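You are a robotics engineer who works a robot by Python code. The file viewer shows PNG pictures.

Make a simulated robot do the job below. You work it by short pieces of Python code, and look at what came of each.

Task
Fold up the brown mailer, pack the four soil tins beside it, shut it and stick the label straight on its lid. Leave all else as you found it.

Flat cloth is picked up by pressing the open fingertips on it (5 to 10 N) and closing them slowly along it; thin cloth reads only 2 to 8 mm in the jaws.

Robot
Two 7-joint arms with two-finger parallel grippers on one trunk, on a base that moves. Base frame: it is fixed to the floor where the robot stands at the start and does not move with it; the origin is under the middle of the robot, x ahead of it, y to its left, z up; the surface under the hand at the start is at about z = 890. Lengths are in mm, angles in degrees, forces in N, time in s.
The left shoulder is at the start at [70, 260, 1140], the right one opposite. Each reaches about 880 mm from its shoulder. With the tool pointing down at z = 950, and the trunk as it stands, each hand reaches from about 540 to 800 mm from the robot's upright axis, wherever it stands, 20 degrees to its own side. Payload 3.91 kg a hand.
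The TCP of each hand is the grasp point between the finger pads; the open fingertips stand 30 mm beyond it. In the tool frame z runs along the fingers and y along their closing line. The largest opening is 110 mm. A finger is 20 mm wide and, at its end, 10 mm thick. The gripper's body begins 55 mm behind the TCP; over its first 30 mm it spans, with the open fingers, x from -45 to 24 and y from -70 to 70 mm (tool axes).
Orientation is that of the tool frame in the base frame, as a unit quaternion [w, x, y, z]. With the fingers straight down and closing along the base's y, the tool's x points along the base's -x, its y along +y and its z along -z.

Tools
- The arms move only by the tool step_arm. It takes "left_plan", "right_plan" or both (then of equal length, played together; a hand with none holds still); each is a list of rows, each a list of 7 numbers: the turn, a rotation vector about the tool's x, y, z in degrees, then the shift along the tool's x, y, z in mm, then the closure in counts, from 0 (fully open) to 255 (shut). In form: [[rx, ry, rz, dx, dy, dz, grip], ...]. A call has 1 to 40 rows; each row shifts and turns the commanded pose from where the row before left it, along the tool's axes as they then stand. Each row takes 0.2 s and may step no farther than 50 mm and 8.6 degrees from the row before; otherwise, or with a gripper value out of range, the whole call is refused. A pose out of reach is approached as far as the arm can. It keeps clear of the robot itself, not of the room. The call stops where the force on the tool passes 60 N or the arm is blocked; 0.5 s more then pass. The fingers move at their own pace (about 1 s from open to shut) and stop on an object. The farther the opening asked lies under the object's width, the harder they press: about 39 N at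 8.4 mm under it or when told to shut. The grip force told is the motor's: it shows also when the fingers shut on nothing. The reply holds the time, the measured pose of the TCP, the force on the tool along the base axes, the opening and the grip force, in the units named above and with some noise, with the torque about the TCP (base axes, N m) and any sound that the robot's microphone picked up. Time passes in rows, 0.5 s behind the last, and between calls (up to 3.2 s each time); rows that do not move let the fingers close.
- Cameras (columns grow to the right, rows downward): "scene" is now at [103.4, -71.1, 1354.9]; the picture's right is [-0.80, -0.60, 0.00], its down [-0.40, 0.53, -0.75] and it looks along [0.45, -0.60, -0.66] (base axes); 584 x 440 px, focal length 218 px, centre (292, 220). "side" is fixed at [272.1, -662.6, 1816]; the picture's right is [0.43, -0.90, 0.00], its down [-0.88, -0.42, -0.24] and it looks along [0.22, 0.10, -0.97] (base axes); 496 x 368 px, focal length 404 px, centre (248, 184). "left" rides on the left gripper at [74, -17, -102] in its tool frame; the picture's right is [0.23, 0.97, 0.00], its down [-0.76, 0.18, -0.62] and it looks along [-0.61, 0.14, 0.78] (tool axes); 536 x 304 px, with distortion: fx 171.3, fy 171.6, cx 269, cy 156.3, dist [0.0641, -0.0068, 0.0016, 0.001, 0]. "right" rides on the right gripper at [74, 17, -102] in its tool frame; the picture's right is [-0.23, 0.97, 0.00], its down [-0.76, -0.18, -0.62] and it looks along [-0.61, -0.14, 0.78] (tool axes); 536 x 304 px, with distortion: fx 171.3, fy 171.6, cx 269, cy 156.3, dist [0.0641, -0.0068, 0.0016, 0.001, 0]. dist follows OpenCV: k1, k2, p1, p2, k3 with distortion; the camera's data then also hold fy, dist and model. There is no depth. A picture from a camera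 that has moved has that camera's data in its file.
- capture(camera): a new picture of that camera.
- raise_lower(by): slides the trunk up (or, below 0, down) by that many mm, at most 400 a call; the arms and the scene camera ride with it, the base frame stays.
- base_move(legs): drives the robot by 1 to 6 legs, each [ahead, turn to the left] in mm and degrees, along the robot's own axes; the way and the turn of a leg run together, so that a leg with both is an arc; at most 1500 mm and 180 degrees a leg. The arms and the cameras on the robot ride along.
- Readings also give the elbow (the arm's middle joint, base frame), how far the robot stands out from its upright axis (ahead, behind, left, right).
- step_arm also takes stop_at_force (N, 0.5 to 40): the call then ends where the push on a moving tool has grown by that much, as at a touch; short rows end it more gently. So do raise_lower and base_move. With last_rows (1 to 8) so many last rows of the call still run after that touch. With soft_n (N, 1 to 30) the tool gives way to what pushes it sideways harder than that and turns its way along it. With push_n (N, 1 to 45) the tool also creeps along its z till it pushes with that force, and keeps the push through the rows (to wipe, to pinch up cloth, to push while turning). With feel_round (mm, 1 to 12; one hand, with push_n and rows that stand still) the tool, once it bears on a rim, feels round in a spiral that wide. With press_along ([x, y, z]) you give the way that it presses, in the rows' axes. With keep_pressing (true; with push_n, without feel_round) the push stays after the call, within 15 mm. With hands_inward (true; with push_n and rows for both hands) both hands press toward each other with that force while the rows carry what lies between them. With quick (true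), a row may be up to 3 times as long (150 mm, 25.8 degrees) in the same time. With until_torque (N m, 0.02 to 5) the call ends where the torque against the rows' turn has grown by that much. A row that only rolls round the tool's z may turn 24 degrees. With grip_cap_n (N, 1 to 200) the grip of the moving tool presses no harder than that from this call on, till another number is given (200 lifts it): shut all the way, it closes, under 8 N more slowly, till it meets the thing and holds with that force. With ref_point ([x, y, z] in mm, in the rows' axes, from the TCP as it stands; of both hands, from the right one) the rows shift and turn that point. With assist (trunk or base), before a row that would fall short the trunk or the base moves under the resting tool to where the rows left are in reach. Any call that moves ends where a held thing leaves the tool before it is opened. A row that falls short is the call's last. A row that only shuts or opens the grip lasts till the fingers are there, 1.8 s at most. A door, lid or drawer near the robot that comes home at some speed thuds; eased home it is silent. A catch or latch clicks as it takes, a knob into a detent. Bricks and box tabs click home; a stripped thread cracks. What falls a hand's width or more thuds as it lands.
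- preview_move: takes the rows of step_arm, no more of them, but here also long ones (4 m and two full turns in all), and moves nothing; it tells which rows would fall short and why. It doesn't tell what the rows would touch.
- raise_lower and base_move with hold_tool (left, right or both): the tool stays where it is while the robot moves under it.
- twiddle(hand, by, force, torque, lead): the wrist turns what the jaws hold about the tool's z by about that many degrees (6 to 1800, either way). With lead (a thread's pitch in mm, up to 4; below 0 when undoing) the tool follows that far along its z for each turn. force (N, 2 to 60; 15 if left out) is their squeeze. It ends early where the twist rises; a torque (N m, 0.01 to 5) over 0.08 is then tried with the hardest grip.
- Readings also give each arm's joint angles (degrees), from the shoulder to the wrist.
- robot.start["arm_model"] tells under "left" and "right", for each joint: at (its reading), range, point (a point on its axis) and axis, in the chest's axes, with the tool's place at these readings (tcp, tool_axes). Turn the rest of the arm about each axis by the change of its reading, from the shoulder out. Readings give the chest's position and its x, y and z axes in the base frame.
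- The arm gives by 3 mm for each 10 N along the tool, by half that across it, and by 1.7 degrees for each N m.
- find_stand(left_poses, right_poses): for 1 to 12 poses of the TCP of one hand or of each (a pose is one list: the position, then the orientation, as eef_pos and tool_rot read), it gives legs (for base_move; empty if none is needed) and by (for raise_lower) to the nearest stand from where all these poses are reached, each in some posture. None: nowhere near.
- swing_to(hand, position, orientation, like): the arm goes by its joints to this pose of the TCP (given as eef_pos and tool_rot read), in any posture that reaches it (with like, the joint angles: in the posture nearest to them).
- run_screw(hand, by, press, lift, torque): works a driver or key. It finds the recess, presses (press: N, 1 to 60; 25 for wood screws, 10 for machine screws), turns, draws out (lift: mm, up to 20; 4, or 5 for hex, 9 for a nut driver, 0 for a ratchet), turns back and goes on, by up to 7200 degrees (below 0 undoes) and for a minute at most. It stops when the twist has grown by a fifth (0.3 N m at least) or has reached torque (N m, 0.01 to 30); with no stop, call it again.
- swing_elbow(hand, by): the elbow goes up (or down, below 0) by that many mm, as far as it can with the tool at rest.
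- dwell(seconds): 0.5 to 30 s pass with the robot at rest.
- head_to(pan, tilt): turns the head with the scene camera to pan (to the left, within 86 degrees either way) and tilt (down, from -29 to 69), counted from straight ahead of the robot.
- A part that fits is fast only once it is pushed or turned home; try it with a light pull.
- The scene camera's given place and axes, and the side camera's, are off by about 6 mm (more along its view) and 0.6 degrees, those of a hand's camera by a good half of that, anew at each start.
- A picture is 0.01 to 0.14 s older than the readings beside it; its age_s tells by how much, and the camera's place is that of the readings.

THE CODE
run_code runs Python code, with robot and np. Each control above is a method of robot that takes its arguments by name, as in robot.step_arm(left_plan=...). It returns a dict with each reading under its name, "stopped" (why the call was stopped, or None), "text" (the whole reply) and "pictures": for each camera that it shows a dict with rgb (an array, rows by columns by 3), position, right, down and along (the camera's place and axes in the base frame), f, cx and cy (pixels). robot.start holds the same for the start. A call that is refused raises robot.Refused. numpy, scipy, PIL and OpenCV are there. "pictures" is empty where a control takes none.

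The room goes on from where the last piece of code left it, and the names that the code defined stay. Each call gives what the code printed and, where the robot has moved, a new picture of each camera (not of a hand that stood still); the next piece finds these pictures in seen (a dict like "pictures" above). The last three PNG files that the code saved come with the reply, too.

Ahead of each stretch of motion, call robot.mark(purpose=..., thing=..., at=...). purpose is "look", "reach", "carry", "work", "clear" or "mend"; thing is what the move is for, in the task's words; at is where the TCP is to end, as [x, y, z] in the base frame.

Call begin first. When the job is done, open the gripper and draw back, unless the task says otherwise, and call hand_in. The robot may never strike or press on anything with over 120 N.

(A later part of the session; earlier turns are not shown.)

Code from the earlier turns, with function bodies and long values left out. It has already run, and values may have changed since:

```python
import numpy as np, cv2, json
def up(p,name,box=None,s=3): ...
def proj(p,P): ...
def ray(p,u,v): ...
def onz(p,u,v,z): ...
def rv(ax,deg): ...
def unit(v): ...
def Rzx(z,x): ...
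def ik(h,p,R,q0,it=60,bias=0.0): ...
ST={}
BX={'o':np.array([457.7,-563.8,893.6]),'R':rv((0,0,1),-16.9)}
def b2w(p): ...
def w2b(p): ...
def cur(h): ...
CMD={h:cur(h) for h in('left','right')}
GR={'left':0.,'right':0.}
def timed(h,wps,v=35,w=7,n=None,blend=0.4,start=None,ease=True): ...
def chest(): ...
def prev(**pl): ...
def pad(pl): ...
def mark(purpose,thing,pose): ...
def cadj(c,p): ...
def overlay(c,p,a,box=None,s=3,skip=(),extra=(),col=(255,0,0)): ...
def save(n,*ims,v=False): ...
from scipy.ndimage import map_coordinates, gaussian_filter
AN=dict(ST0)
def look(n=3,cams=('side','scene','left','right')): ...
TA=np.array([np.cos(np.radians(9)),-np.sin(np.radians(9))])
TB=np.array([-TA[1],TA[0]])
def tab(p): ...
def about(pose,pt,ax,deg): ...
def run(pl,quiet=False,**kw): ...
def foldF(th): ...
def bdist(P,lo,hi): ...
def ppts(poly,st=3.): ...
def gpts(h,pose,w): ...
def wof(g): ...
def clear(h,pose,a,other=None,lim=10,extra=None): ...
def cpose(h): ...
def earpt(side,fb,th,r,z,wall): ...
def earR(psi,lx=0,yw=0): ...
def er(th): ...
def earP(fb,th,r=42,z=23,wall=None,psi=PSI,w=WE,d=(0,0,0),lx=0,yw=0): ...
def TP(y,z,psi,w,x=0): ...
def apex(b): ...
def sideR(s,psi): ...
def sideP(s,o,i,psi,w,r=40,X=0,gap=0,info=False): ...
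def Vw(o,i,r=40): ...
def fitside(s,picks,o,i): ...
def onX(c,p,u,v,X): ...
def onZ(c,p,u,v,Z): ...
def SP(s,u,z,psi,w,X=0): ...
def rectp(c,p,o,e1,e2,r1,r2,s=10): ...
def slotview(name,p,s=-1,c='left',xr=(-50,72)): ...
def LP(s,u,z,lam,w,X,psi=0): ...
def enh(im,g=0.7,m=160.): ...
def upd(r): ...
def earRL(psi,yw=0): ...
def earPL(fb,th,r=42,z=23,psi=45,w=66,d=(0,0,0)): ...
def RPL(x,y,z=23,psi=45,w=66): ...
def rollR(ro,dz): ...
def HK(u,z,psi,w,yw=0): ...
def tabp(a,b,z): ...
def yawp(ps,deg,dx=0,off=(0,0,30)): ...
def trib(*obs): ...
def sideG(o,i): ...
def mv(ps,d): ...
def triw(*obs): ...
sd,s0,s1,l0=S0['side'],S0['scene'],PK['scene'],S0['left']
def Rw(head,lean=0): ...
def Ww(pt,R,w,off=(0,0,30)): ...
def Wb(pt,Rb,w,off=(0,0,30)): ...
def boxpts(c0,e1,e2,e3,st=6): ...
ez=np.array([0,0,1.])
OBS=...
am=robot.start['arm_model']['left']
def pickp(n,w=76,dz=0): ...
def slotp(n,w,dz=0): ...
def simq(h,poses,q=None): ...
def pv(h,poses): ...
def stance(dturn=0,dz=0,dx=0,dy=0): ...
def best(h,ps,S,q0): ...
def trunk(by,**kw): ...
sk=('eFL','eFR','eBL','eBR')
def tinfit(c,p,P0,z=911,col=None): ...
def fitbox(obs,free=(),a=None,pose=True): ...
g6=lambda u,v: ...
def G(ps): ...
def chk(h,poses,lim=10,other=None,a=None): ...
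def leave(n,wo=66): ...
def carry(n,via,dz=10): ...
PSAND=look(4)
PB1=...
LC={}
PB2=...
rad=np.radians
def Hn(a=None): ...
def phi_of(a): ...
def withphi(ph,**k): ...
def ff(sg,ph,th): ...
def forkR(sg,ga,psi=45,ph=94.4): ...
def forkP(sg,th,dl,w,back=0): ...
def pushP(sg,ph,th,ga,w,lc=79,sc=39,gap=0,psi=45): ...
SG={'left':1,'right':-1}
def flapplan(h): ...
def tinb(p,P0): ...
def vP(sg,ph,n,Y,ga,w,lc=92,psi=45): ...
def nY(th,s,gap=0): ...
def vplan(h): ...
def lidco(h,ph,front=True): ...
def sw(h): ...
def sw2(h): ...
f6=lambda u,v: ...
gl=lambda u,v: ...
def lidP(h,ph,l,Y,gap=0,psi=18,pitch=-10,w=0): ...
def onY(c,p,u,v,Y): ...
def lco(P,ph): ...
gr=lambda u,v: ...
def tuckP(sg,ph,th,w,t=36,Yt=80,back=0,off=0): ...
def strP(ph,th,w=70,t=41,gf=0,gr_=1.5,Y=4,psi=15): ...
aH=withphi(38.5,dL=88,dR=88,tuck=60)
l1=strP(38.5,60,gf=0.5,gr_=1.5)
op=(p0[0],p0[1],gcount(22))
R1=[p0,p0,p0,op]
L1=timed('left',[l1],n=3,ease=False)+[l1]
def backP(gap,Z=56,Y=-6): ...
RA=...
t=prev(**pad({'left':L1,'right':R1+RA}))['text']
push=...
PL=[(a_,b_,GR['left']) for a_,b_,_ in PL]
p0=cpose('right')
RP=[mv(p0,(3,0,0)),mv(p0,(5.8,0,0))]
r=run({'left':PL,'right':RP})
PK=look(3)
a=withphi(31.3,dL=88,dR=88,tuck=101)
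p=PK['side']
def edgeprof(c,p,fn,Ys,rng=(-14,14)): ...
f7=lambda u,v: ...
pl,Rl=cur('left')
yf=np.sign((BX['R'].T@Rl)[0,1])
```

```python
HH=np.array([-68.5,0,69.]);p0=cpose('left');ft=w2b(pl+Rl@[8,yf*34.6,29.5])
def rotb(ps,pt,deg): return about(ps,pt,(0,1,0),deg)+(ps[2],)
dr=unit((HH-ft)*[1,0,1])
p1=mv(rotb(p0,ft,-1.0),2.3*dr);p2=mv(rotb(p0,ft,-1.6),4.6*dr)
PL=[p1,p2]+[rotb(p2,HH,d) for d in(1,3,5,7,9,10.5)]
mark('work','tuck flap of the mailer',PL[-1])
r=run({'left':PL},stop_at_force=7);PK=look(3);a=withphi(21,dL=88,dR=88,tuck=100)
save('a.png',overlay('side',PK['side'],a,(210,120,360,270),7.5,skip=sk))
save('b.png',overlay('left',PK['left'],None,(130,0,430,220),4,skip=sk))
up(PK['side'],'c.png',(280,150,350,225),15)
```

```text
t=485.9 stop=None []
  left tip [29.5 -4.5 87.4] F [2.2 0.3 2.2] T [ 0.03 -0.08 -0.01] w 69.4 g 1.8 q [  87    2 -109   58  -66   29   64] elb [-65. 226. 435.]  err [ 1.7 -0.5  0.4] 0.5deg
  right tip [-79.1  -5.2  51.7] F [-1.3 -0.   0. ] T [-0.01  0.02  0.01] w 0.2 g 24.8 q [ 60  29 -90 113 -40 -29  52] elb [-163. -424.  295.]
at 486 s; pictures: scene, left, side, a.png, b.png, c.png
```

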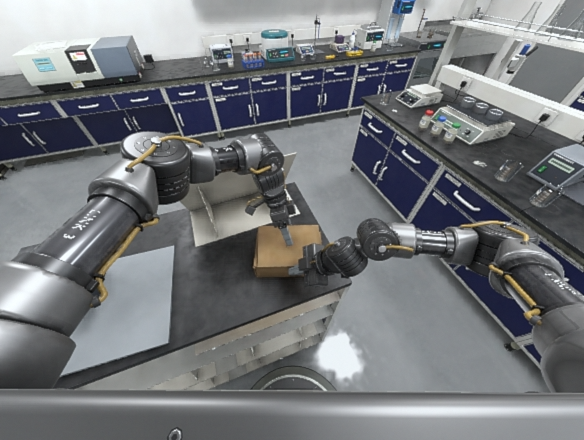

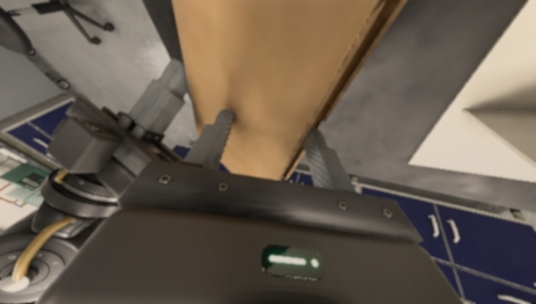

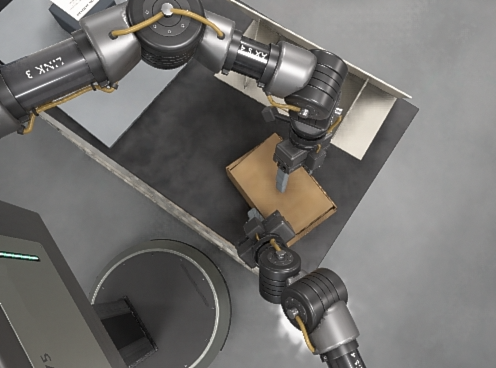

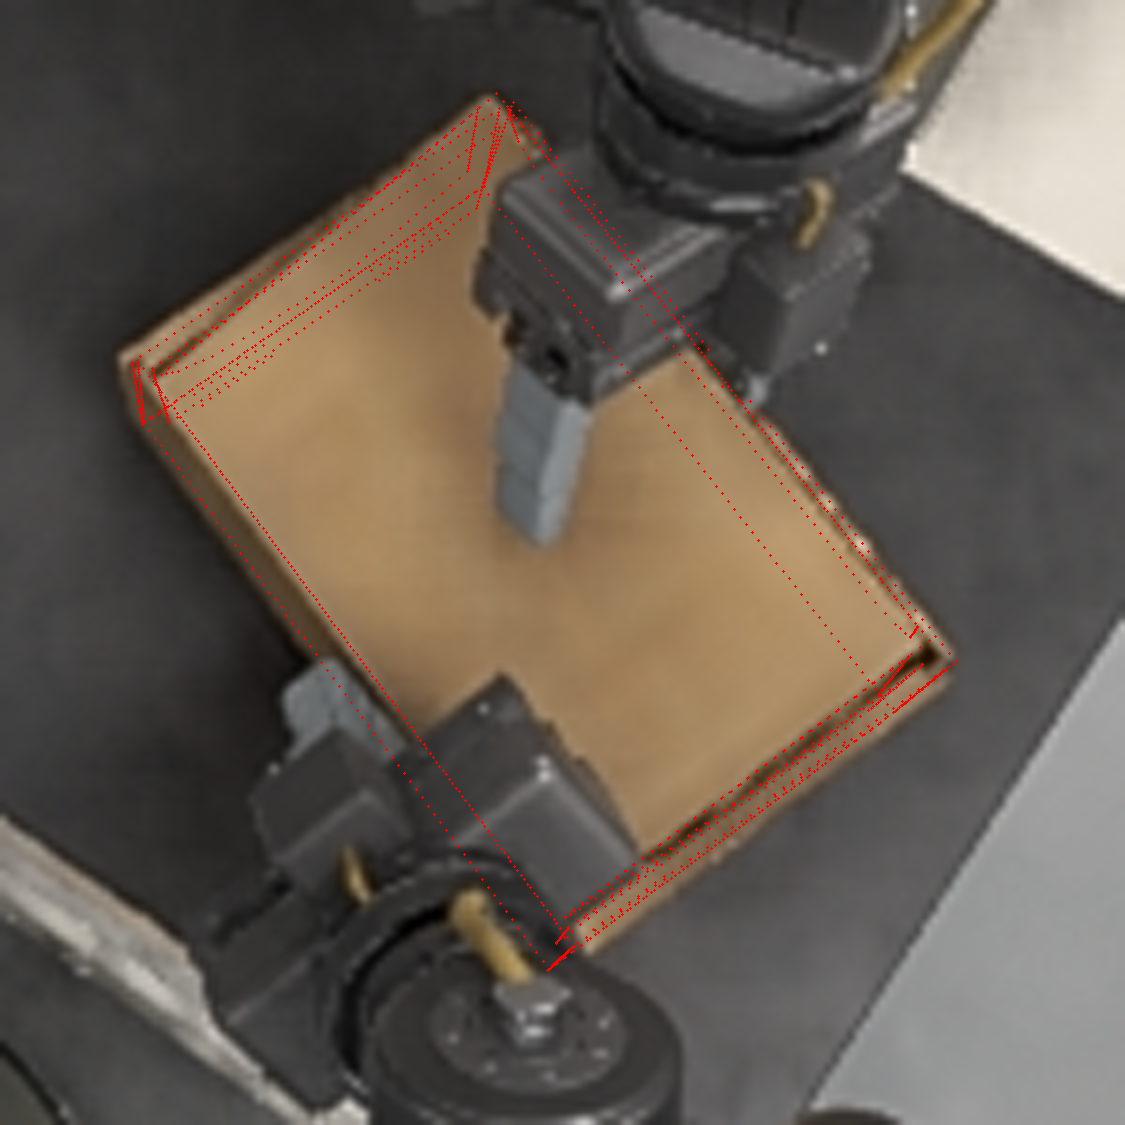

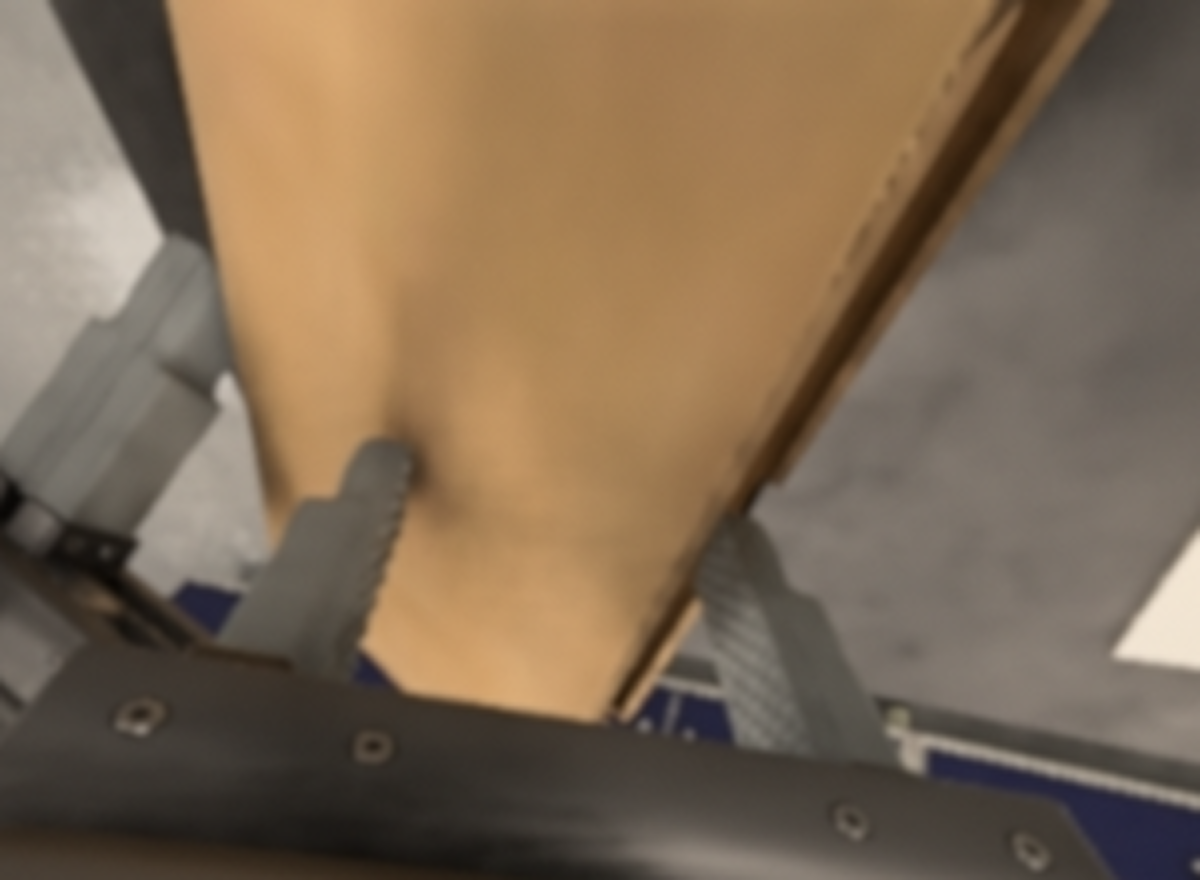

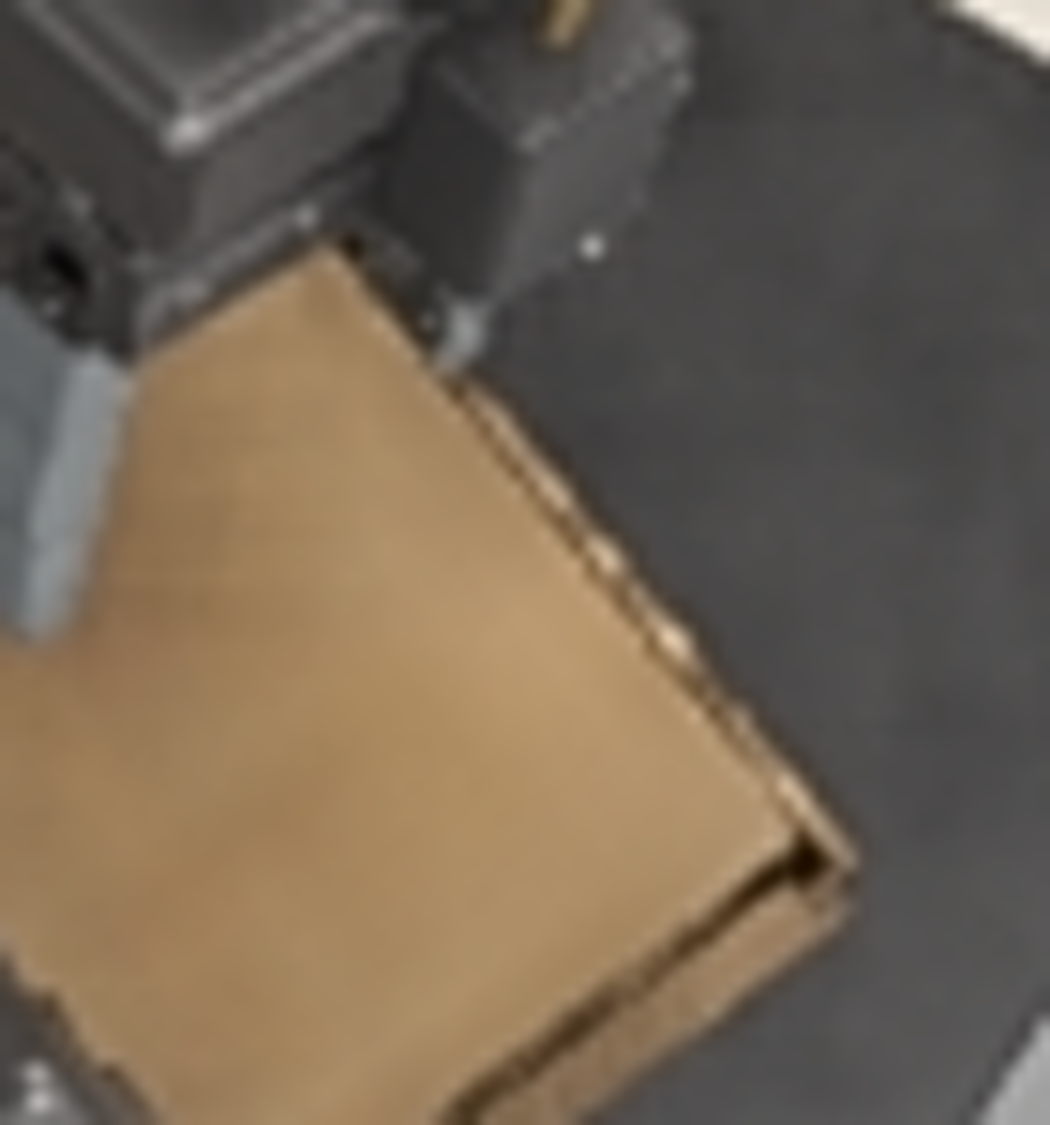

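```python
pl,Rl=cur('left');rt=w2b(pl+Rl@[8,-yf*34.6,29.5]);Rb=BX['R'].T@CMD['left'][1];pit0=np.degrees(np.arcsin(yf*Rb[2,1]))
rc=w2b(CMD['left'][0]+CMD['left'][1]@[8,-yf*34.4,29.5]);print(rt,rc,pit0)
ph0=np.degrees(np.arctan2(rc[2]-HH[2],rc[0]-HH[0]));rr=np.hypot(rc[2]-HH[2],rc[0]-HH[0]);print(ph0,rr)
def shutP(dph,pit,w):
    R=rv((0,1,0),pit0-pit)@Rb;an=rad(ph0-dph)
    return Wb((HH[0]+rr*np.cos(an),rc[1],HH[2]+rr*np.sin(an)),R,w,(8,-yf*w/2,29.5))
PL=[shutP(*x) for x in[(0,pit0+2,74),(0.5,pit0+7,80),(2,pit0+13,80),(4.5,0,80),(8,4,80),(12,7,80),(15,8,80)]]
P2=[shutP(d,8,80) for d in(17.5,20,22,24,26,28)]
for d,ps in zip((0,.5,2,4.5,8,12,15,17.5,20,22),PL+P2):print(d,clear('left',ps,withphi(21-d,dL=88,dR=88,tuck=97-d/2.5),cpose('right'),9,OBS))
p0=cpose('right');RP=[p0,p0,mv(p0,(-2,0,0)),mv(p0,(-6,-2,2)),mv(p0,(-10,-6,6)),mv(p0,(-13,-10,10))]
mark('work','lid of the mailer',P2[2])
r=run({'left':PL,'right':RP})
if not r['stopped']:r=run({'left':P2},stop_at_force=12)
PK=look(3);a=withphi(0,dL=88,dR=88,tuck=88)
save('a.png',overlay('side',PK['side'],a,(210,120,360,270),7.5,skip=sk))
```

```text
[-4.04785587  3.49314769 95.97743184] [-5.44352347  4.         95.36717323] -16.853012720712556
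22.69232643198921 68.34725346744885
0 ['f/f+ 8', 'lid/f- 3', 'tuck/f+ -0']
0.5 ['lid/f- 3', 'tuck/f+ 8']
2 ['lid/f- 3']
4.5 ['lid/f- 3']
8 ['lid/f- 3', 'hand/body 7']
12 ['lid/f- 2', 'hand/body 1']
15 ['lid/f- 2', 'hand/body -0']
17.5 ['lid/f- 1', 'hand/body -2']
20 ['lid/f- 1', 'hand/body -3']
22 ['lid/f- 0', 'hand/body -3']
t=488.4 stop=None []
  left tip [37.1 -6.6 86.6] F [-0.9  1.5  5.2] T [ 0.04  0.27 -0.02] w 79.0 g 0.3 q [  87   10 -107   87  -56   -6   76] elb [-66. 284. 438.]  err [-1.2 -2.7  1.3] 0.7deg
  right tip [-91.3 -14.   62.6] F [-0.   0.2 -0.2] T [ 0.01 -0.02  0.01] w 0.2 g 25.2 q [ 60  30 -90 117 -41 -30  54] elb [-166. -436.  301.]  err [-1.9  0.3  1.7] 0.3deg
t=490.0 stop=None []
  left tip [37.7 -4.9 75.6] F [ 0.5  1.8 14.6] T [ 0.09  0.64 -0.08] w 79.1 g 0.1 q [  86   10 -107   85  -56   -6   75] elb [-64. 284. 433.]  err [-0.9 -1.   5.8] 0.7deg
  right tip [-91.2 -13.8  62.2] F [-1.1 -0.1  0.6] T [-0.02  0.01 -0.01] w 0.2 g 24.9 q [ 60  30 -90 117 -41 -30  54] elb [-166. -435.  294.]
at 490 s; pictures: scene, right, left, side, a.png
```

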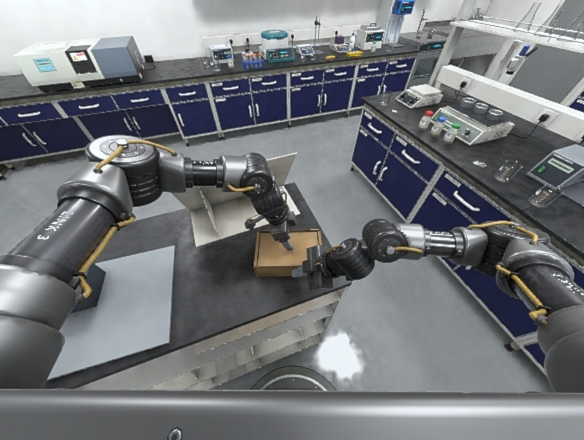

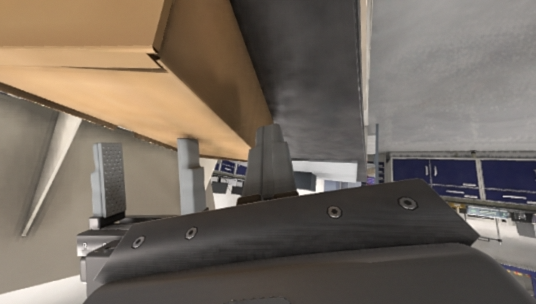

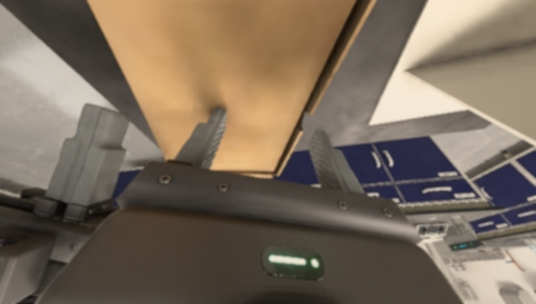

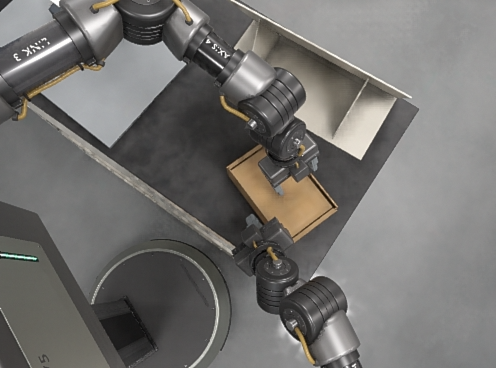

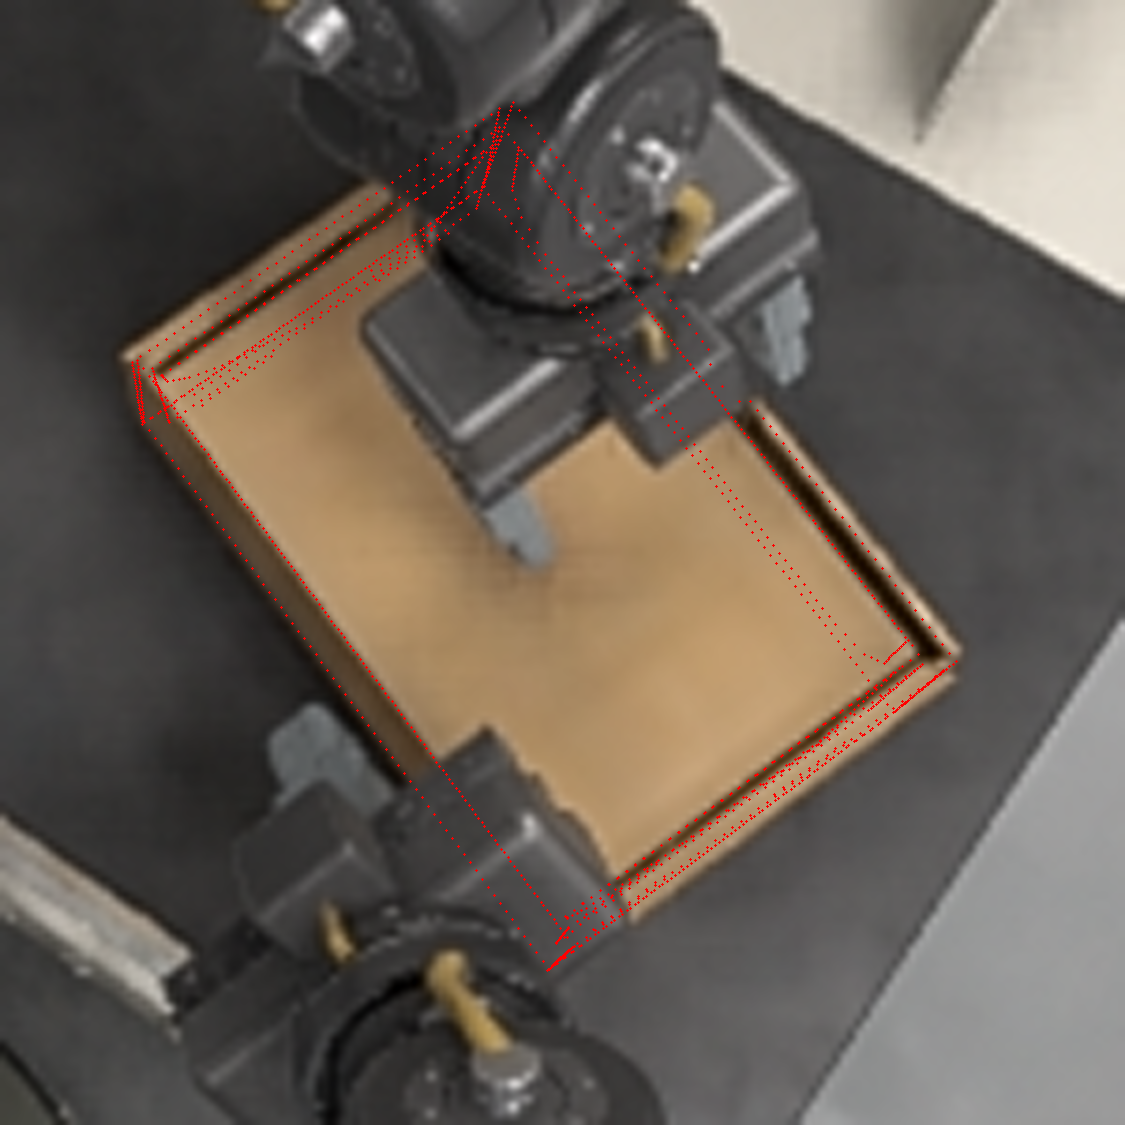

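```python
PKs=PK
p0=cpose('left');PL=[mv(p0,(0.3*k,0.5*k,z)) for k,z in enumerate((3,6,9,13,18,24,28))]
mark('clear','lid of the mailer',PL[-1])
r=run({'left':PL});PK=look(3)
save('a.png',cv2.resize(PKs['right']['rgb'][0:200,0:300],None,fx=3.6,fy=3.6,interpolation=cv2.INTER_CUBIC),cv2.resize(PK['right']['rgb'][0:170,0:300],None,fx=3.6,fy=3.6,interpolation=cv2.INTER_CUBIC),v=True)
```

```text
t=491.8 stop=None []
  left tip [40.4  0.2 96.7] F [-0.3 -0.1 -0.4] T [0.   0.   0.02] w 79.4 g 0.1 q [  88   11 -106   88  -58   -6   76] elb [-64. 291. 445.]  err [-0.3  1.1 -1.1] 0.2deg
  right tip [-90.4 -14.3  62.2] F [ 1.1 -0.4 -0.4] T [ 0.02 -0.01 -0.03] w 0.2 g 25.0 q [ 60  30 -90 117 -41 -30  54] elb [-166. -435.  294.]
at 492 s; pictures: scene, left, side, a.png
```

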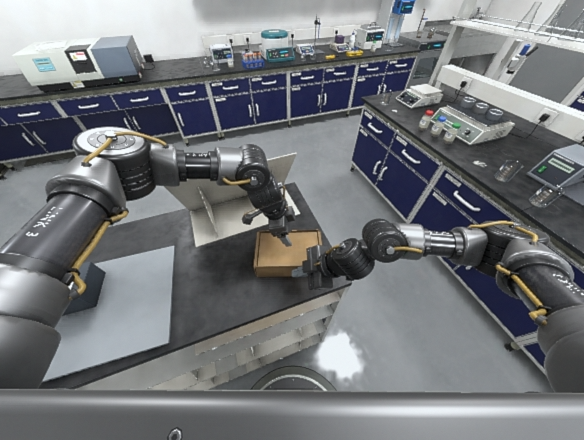

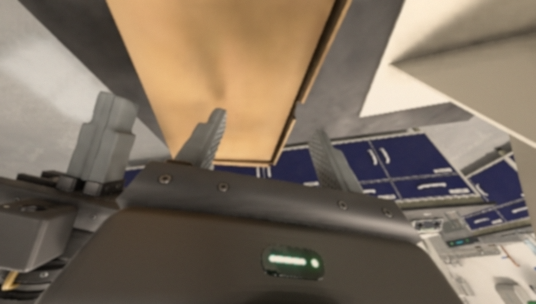

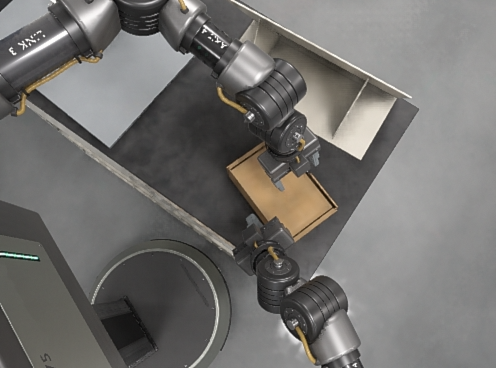

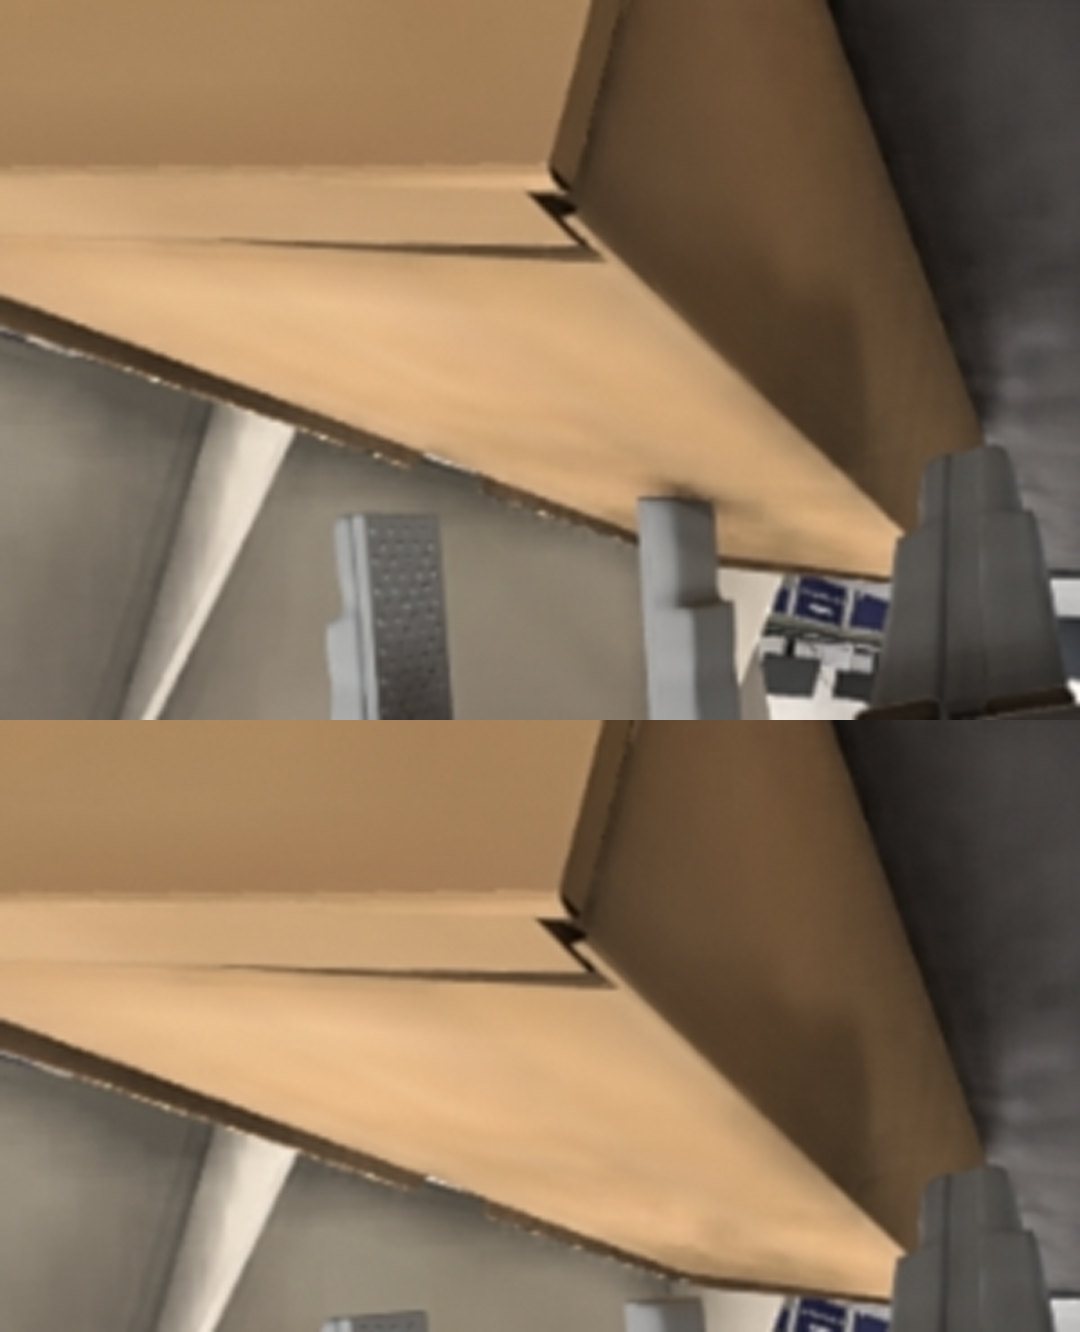

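```python
up(enh(PB2['left']['rgb'],0.8,200.),'a.png',None,2.2);up(enh(PSAND['left']['rgb'],0.8,200.),'b.png',None,2.2)
def bear(p,u,v):
    o,d=ray(cadj('left',p),u,v);return tab(o).round(),round(float(o[2])),np.degrees(np.arctan2(d[:2]@TB[:2],d[:2]@TA[:2])).round(1),np.degrees(np.arcsin(d[2])).round(1)
for n,p,pts in[('PB1',PB1['left'],[(0,150),(290,100),(150,5),(0,320),(130,265),(0,465),(200,312),(140,255),(375,2)]),('l0',l0,[(930,280),(1179,430),(858,345),(1130,665),(808,375),(1000,620)])]:
    for u,v in pts:print(n,u,v,bear(p,u/2.2,v/2.2))
```

```text
PB1 0 150 (array([ 340., 1015.]), 1136, np.float64(157.6), np.float64(-37.0))
PB1 290 100 (array([ 340., 1015.]), 1136, np.float64(158.0), np.float64(-56.8))
PB1 150 5 (array([ 340., 1015.]), 1136, np.float64(146.1), np.float64(-50.8))
PB1 0 320 (array([ 340., 1015.]), 1136, np.float64(169.3), np.float64(-28.4))
PB1 130 265 (array([ 340., 1015.]), 1136, np.float64(169.7), np.float64(-36.6))
PB1 0 465 (array([ 340., 1015.]), 1136, np.float64(178.1), np.float64(-20.4))
PB1 200 312 (array([ 340., 1015.]), 1136, np.float64(177.0), np.float64(-36.7))
PB1 140 255 (array([ 340., 1015.]), 1136, np.float64(169.2), np.float64(-37.7))
PB1 375 2 (array([ 340., 1015.]), 1136, np.float64(142.1), np.float64(-67.9))
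l0 930 280 (array([-41., 700.]), 1223, np.float64(82.8), np.float64(-41.5))
l0 1179 430 (array([-41., 700.]), 1223, np.float64(83.7), np.float64(-21.9))
l0 858 345 (array([-41., 700.]), 1223, np.float64(70.6), np.float64(-39.9))
l0 1130 665 (array([-41., 700.]), 1223, np.float64(69.1), np.float64(-9.7))
l0 808 375 (array([-41., 700.]), 1223, np.float64(62.2), np.float64(-39.4))
l0 1000 620 (array([-41., 700.]), 1223, np.float64(63.7), np.float64(-13.2))
at 492 s; pictures: a.png, b.png
```

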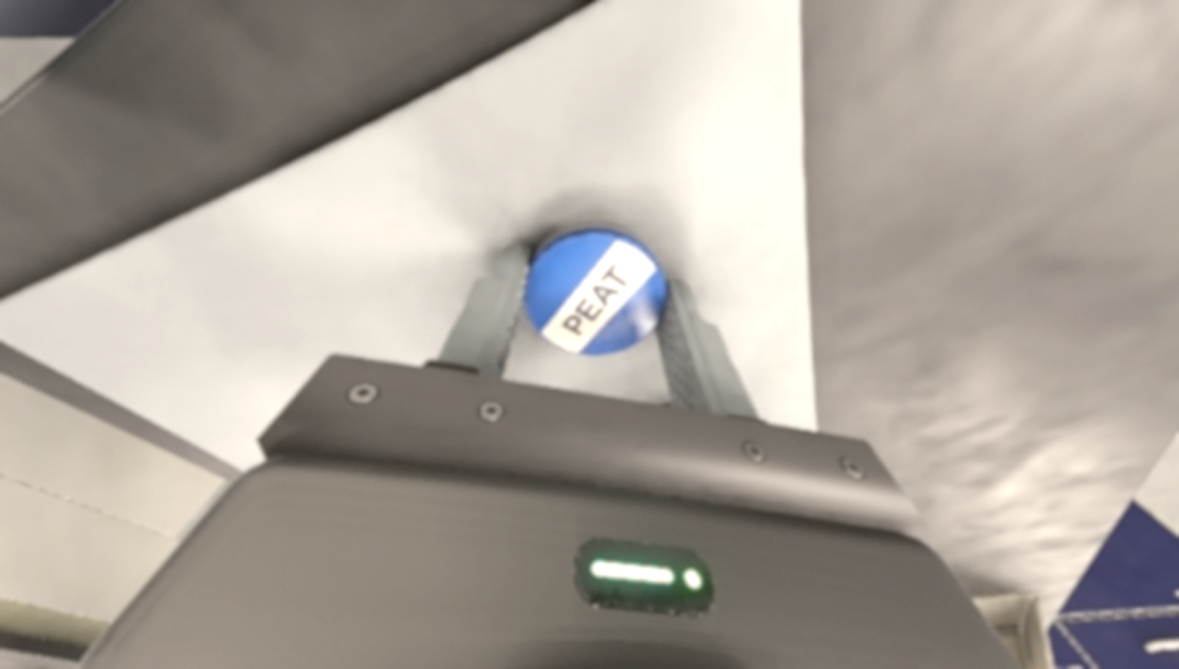

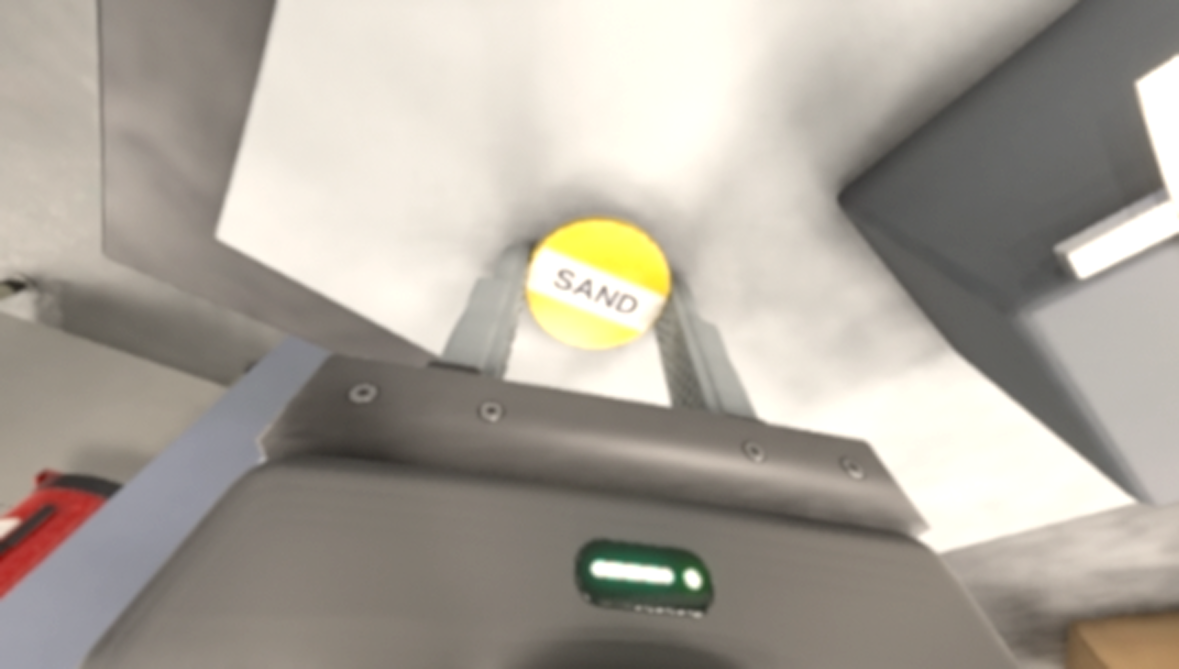

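```python
lb=unit(np.array([np.cos(rad(76.8)),np.sin(rad(76.8)),0]));la=np.array([lb[1],-lb[0],0]);L0=np.array([672.8,76.2,974.5])
lc_=lambda P:np.array([(P-L0)@la,(P-L0)@lb,P[2]]).round(1)
qa=cadj('left',PSAND['left']);qb=cadj('left',PB1['left'])
for n,u,v in[('NL',780,188),('bar outer end',622,575),('bar inner end',660,635),('label x bar',860,455),('block NL top',520,722)]:
    print(n,[lc_(onz(qa,360+u/5,v/5,z)) for z in(972,975)])
for n,u,v in[('FL',690,355),('NL',200,572),('bar outer end',815,455),('label x bar',752,478),('label x bar inner',775,515)]:
    print('B',n,[lc_(onz(qb,220+u/9,110+v/9,z)) for z in(972,975)])
for k,v in LC.items():print(k,lc_(v))
def labP(beta,cam,w,dz=0,back=0,pt=(16,-8),tilt=2):
    z=rv((0,0,1),-beta)@la;z=z*np.cos(rad(tilt))-ez*np.sin(rad(tilt));x=cam*np.cross(ez,z)
    return Ww(L0+pt[0]*la+pt[1]*lb+[0,0,dz],Rzx(z,x),w,(0,0,30+back))
def putP(beta,cam,w,Z=90,tilt=2):
    z=rv((0,0,1),-beta)@np.array([1.,0,0]);z=z*np.cos(rad(tilt))-ez*np.sin(rad(tilt));x=cam*np.cross(ez,z)
    return Wb((-3-38+16,57-8,Z),Rzx(z,x),w)
c0,C0=chest()
rng=np.random.default_rng(0);lim=np.array(am['range'])
def sols(h,ps,S,n=14):
    c,C=S;out=[]
    for k in range(n):
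        q,e,m,P=ik(h,C.T@(ps[0]-c),C.T@ps[1],lim[:,0]+(lim[:,1]-lim[:,0])*rng.uniform(.15,.85,7),it=70,bias=0.1)
        if e<1 and not any(np.abs(q-o[1]).max()<25 for o in out):out.append((m,q,c+C@P[3],c+C@P[4]))
    return sorted(out,key=lambda o:-o[0])
for beta in(0,25):
  for cam in(1,-1):
    for nm,ps in(('pick',labP(beta,cam,20)),('put',putP(beta,cam,0))):
        for o in sols('left',ps,stance(0,0))[:2]:print(beta,cam,nm,round(o[0]),o[1].round(),'elbow',tab(o[2]).round(),o[2][2].round(),'wr',tab(o[3]).round())
```

```text
NL [array([  3.2,  -2.4, 972. ]), array([1.20e+00, 3.00e-01, 9.75e+02])]
bar outer end [array([ -8.9, -27.3, 972. ]), array([-10.3, -23.5, 975. ])]
bar inner end [array([ -8.4, -36.2, 972. ]), array([ -9.8, -32. , 975. ])]
label x bar [array([  3.7, -27.8, 972. ]), array([  1.8, -23.9, 975. ])]
block NL top [array([-18.1, -38.6, 972. ]), array([-19.1, -34.3, 975. ])]
B FL [array([ 78.1,  -1. , 972. ]), array([ 78.6,   1.3, 975. ])]
B NL [array([-4.00e-01, -2.70e+00,  9.72e+02]), array([ 1.50e+00, -4.00e-01,  9.75e+02])]
B bar outer end [array([ 86.5, -25.1, 972. ]), array([ 86.9, -22.5, 975. ])]
B label x bar [array([ 77.4, -24.9, 972. ]), array([ 77.9, -22.2, 975. ])]
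B label x bar inner [array([ 77.7, -33. , 972. ]), array([ 78.2, -30.2, 975. ])]
NL [ 1.100e+00 -8.000e-01  9.731e+02]
FL [ 77.2   1.4 975.2]
NR [  -1.1 -115.8  975.6]
FR [  75.8 -115.2  975.1]
0 1 pick 35 [-31.  28.  46.  83. -17.  23. -55.] elbow [-248.  788.] 1070.0 wr [-50. 897.]
0 1 pick 33 [-16.  20.  70.  78. -51.  14. -75.] elbow [-200.  729.] 1024.0 wr [-53. 910.]
0 1 put 19 [ -10.   -4.  -44.  104.   44.   -2. -103.] elbow [-239.  524.] 985.0 wr [-135.  315.]
0 -1 pick 36 [-17.  21.  68.  79. -48.  15. 107.] elbow [-207.  733.] 1027.0 wr [-53. 908.]
0 -1 pick 24 [-42.  42.  22.  83.  20.  23. 147.] elbow [-240.  851.] 1135.0 wr [-51. 889.]
0 -1 put 24 [ -5.   1. -52. 103.  54.  -4.  80.] elbow [-204.  538.] 980.0 wr [-135.  314.]
25 1 pick 38 [-28.  48.  38.  54. -40.  55. -66.] elbow [-163.  857.] 1135.0 wr [ -0. 998.]
25 1 pick 32 [-34.  49.  27.  59. -12.  58. -45.] elbow [-177.  867.] 1148.0 wr [ -9. 979.]
25 1 put 34 [ 13.  27. -76. 109.  50. -14. -75.] elbow [-48. 656.] 1019.0 wr [-62. 427.]
25 1 put 33 [ -5.  18. -45. 111.  24. -10. -84.] elbow [-155.  641.] 991.0 wr [-66. 425.]
25 -1 pick 32 [-25.  48.  42.  49. -52.  53. 104.] elbow [-149.  853.] 1131.0 wr [   3. 1008.]
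25 -1 pick 32 [-34.  50.  26.  59.  -9.  58. 137.] elbow [-177.  868.] 1150.0 wr [ -9. 978.]
25 -1 put 35 [ 10.  26. -71. 109.  47. -14. 104.] elbow [-63. 657.] 1014.0 wr [-63. 427.]
25 -1 put 32 [-11.   9. -30. 111.   8.  -9.  91.] elbow [-209.  610.] 985.0 wr [-67. 424.]
at 492 s; pictures: none, as the robot has not moved
```

```python
AN.update(lid=180-AN['b']+2.5,tuck=87,dL=88,dR=88)
L0=np.array([673.3,76.3,974.8])
OBS['label']=boxpts(L0-115.5*lb-[0,0,.3],77*la,115.5*lb,0.6*ez,3)
OBS['block']=boxpts(L0-19*la-138*lb-[0,0,77],115*la,107*lb,76*ez)
OBS['bar']=boxpts(L0-10*la-32*lb-[0,0,7],97*la,8.5*lb,6.5*ez,3)
OBS['wall']=np.array([tabp(a_,1143,z_) for a_ in range(0,420,15) for z_ in range(0,400,15)])
OBS['mat']=np.array([tabp(a_,b_,8) for a_ in range(20,350,12) for b_ in range(555,1040,12)])
BETA=25;pinL=labP(BETA,1,24,pt=(20,-8.5));preL=labP(BETA,1,24,back=55,pt=(20,-8.5))
def Rpit(head,el):
    z=np.array([np.cos(rad(head))*np.cos(rad(el)),np.sin(rad(head))*np.cos(rad(el)),-np.sin(rad(el))]);return Rzx(z,np.cross(ez,z))
LA=timed('left',[Ww(b2w((25,110,140)),Rpit(-45,66),60),Ww(tabp(175,560,150),Rpit(-40,38),30),Ww(tabp(160,850,125),Rpit(-38,12),24),preL],v=36,w=6.5)
waitR=Wb((-5,-170,125),forkR(-1,0,35,90),30)
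p0=cpose('right');RA=timed('right',[mv(p0,(-8,-50,50)),waitR],v=22,w=6)
print(len(LA),len(RA))
for i in range(len(LA)):
    a_=RA[min(i,len(RA)-1)];cl,cr=clear('left',LA[i],AN,a_,20,OBS),clear('right',a_,AN,None,14,OBS)
    if cl or cr:print(i,cl,cr)
print(clear('left',pinL,AN,None,20,OBS))
c,C=chest();q=np.array(ST['left_joint angles'])
for i,ps in enumerate(LA+[pinL]):
    q,e,m,P=ik('left',C.T@(ps[0]-c),C.T@ps[1],q,it=10,bias=0.05)
    if i%3==0 or e>1 or i==len(LA):print(i,q.round().astype(int),round(e,1),round(m),'elbow',tab(c+C@P[3]).round(),(c+C@P[3])[2].round())
prev(**pad({'left':LA+[labP(BETA,1,24,back=25,pt=(20,-8.5)),pinL],'right':RA}))
```

```text
25 12
0 ['hand/body 19'] ['b/f- 13']
24 ['mat/body 14'] []
['block/f- 14', 'label/f- 11', 'bar/f- 8', 'mat/body 12', 'bench 20']
0 [  89   12 -105   90  -59   -7   76] 0.0 25 elbow [189. 465.] 1342.0
3 [  94   21 -109  109  -63  -22   74] 0.0 21 elbow [198. 522.] 1373.0
6 [  94   36 -112  130  -64  -41   75] 0.0 14 elbow [192. 623.] 1370.0
9 [  81   63 -105  142  -49  -56   46] 0.0 2 elbow [117. 784.] 1319.0
12 [ 42  90 -95 141  19 -42 -21] 0.0 3 elbow [-26. 897.] 1332.0
15 [  27   98 -104  130   47  -13  -30] 0.0 14 elbow [-61. 911.] 1375.0
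18 [  18   95 -112  109   72    6  -17] 0.0 12 elbow [-56. 910.] 1359.0
20 [   5   87 -110   85   84    7    0] 74.6 0 elbow [-52. 904.] 1307.0
21 [-15  81 -90  68  84   7  11] 123.3 0 elbow [-72. 904.] 1269.0
22 [-28  70 -60  48  84  19  23] 68.9 0 elbow [-112.  895.] 1213.0
23 [-23  56 -33  29  84  48  32] 2.6 0 elbow [-130.  858.] 1141.0
24 [-19  52 -17  25  76  65  28] 0.0 8 elbow [-125.  841.] 1121.0
25 [-12  55 -36  25  78  51  29] 0.0 6 elbow [-95. 838.] 1126.0
every row is in reach
at 492 s; pictures: scene, side
```

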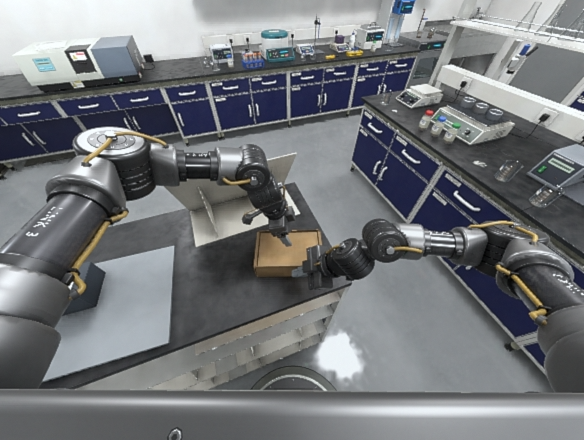

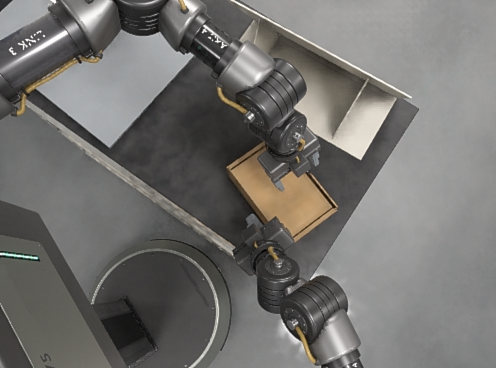

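```python
def simp(h,poses,q=None,bias=0.05,it=10,pr=3,S=None):
    c,C=S or chest();q=np.array(ST[h+'_joint angles']) if q is None else q;mm=99;ee=0;dq=0
    for i,ps in enumerate(poses):
        q1,e,m,P=ik(h,C.T@(ps[0]-c),C.T@ps[1],q,it=it,bias=bias);dq=max(dq,np.abs(q1-q).max());q=q1;mm=min(mm,m);ee=max(ee,e)
        if pr and(i%pr==0 or i==len(poses)-1):print(' ',i,q.round().astype(int),round(e,1),round(m),'elbow',tab(c+C@P[3]).round(),(c+C@P[3])[2].round())
    print('n',len(poses),'marg',round(mm),'err',round(ee,1),'dq',round(dq));return q
V={'A':[Ww(b2w((45,120,135)),Rpit(-55,60),60),Ww(tabp(260,480,150),Rpit(-50,15),30),Ww(tabp(215,700,150),Rpit(-40,6),24),Ww(tabp(170,880,130),Rpit(-38,4),24),preL],
   'B':[Ww(b2w((30,110,135)),Rpit(-60,60),60),Ww(tabp(230,420,140),Rpit(-65,12),30),Ww(tabp(170,680,130),Rpit(-50,4),24),Ww(tabp(150,880,110),Rpit(-40,3),24),preL],
   'C':[Ww(b2w((30,110,135)),Rpit(-50,60),60),Ww(tabp(240,450,130),Rpit(-45,8),30),Ww(tabp(150,680,110),Rpit(-38,2),24),Ww(tabp(140,880,95),Rpit(-38,2),24),preL]}
for k,w in V.items():
    ps=timed('left',w,v=36,w=6.5);print(k,[ (i,c) for i,p_ in enumerate(ps) for c in clear('left',p_,AN,None,15,OBS)]);simp('left',ps+[pinL],pr=4)
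```

```text
A [(26, 'mat/body 14')]
  0 [  88   12 -105   90  -58   -7   75] 0.0 26 elbow [189. 465.] 1340.0
  4 [  91   26 -108  109  -57  -25   60] 0.0 27 elbow [199. 552.] 1357.0
  8 [  73   58 -101  127  -20  -48   10] 0.0 17 elbow [130. 757.] 1286.0
  12 [ 39  77 -96 124  40 -20 -35] 0.0 20 elbow [ 16. 862.] 1265.0
  16 [ 21  85 -97 115  64   0 -29] 0.0 20 elbow [-29. 894.] 1297.0
  20 [  1  85 -95  93  84   9  -9] 30.8 0 elbow [-48. 901.] 1295.0
  24 [-35  65 -37  49  84  32  22] 4.7 0 elbow [-137.  894.] 1201.0
  27 [-17  57 -32  33  72  49  22] 0.0 12 elbow [-105.  852.] 1140.0
n 28 marg 0 err 94.0 dq 21
B [(28, 'mat/body 14')]
  0 [  88   12 -105   90  -58   -7   75] 0.0 26 elbow [189. 465.] 1340.0
  4 [  91   24 -107  108  -56  -23   59] 0.0 28 elbow [199. 542.] 1355.0
  8 [  76   52 -102  126  -27  -43   13] 0.0 18 elbow [151. 722.] 1289.0
  12 [ 43  71 -95 123  27 -15 -35] 0.0 21 elbow [ 38. 840.] 1246.0
  16 [ 22  81 -95 115  55   8 -35] 0.0 29 elbow [-19. 884.] 1273.0
  20 [  2  83 -93  99  81  17 -19] 0.0 3 elbow [-47. 897.] 1279.0
  24 [-42  72 -44  70  84  26   6] 28.3 0 elbow [-123.  908.] 1244.0
  28 [-26  54 -14  35  69  61  19] 0.0 15 elbow [-142.  858.] 1139.0
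  29 [-21  58 -26  39  66  50  16] 0.0 18 elbow [-115.  861.] 1149.0
n 30 marg 0 err 57.3 dq 18
C [(27, 'mat/body 14')]
  0 [  88   12 -105   90  -58   -8   76] 0.0 26 elbow [189. 465.] 1340.0
  4 [  92   25 -109  113  -59  -30   67] 0.0 25 elbow [199. 546.] 1359.0
  8 [  65   54 -100  129   -7  -60    1] 0.0 15 elbow [128. 743.] 1249.0
  12 [ 26  65 -92 124  56 -23 -50] 0.0 20 elbow [ 14. 831.] 1192.0
  16 [  4  74 -87 116  74   1 -42] 0.0 10 elbow [-43. 878.] 1223.0
  20 [-25  75 -68  96  84  13 -21] 25.4 0 elbow [-91. 901.] 1242.0
  24 [-43  63 -31  60  82  34  11] 0.0 2 elbow [-164.  898.] 1205.0
  28 [-22  58 -24  41  65  51  14] 0.0 19 elbow [-117.  863.] 1151.0
n 29 marg 0 err 25.4 dq 36
at 492 s; pictures: none, as the robot has not moved
```

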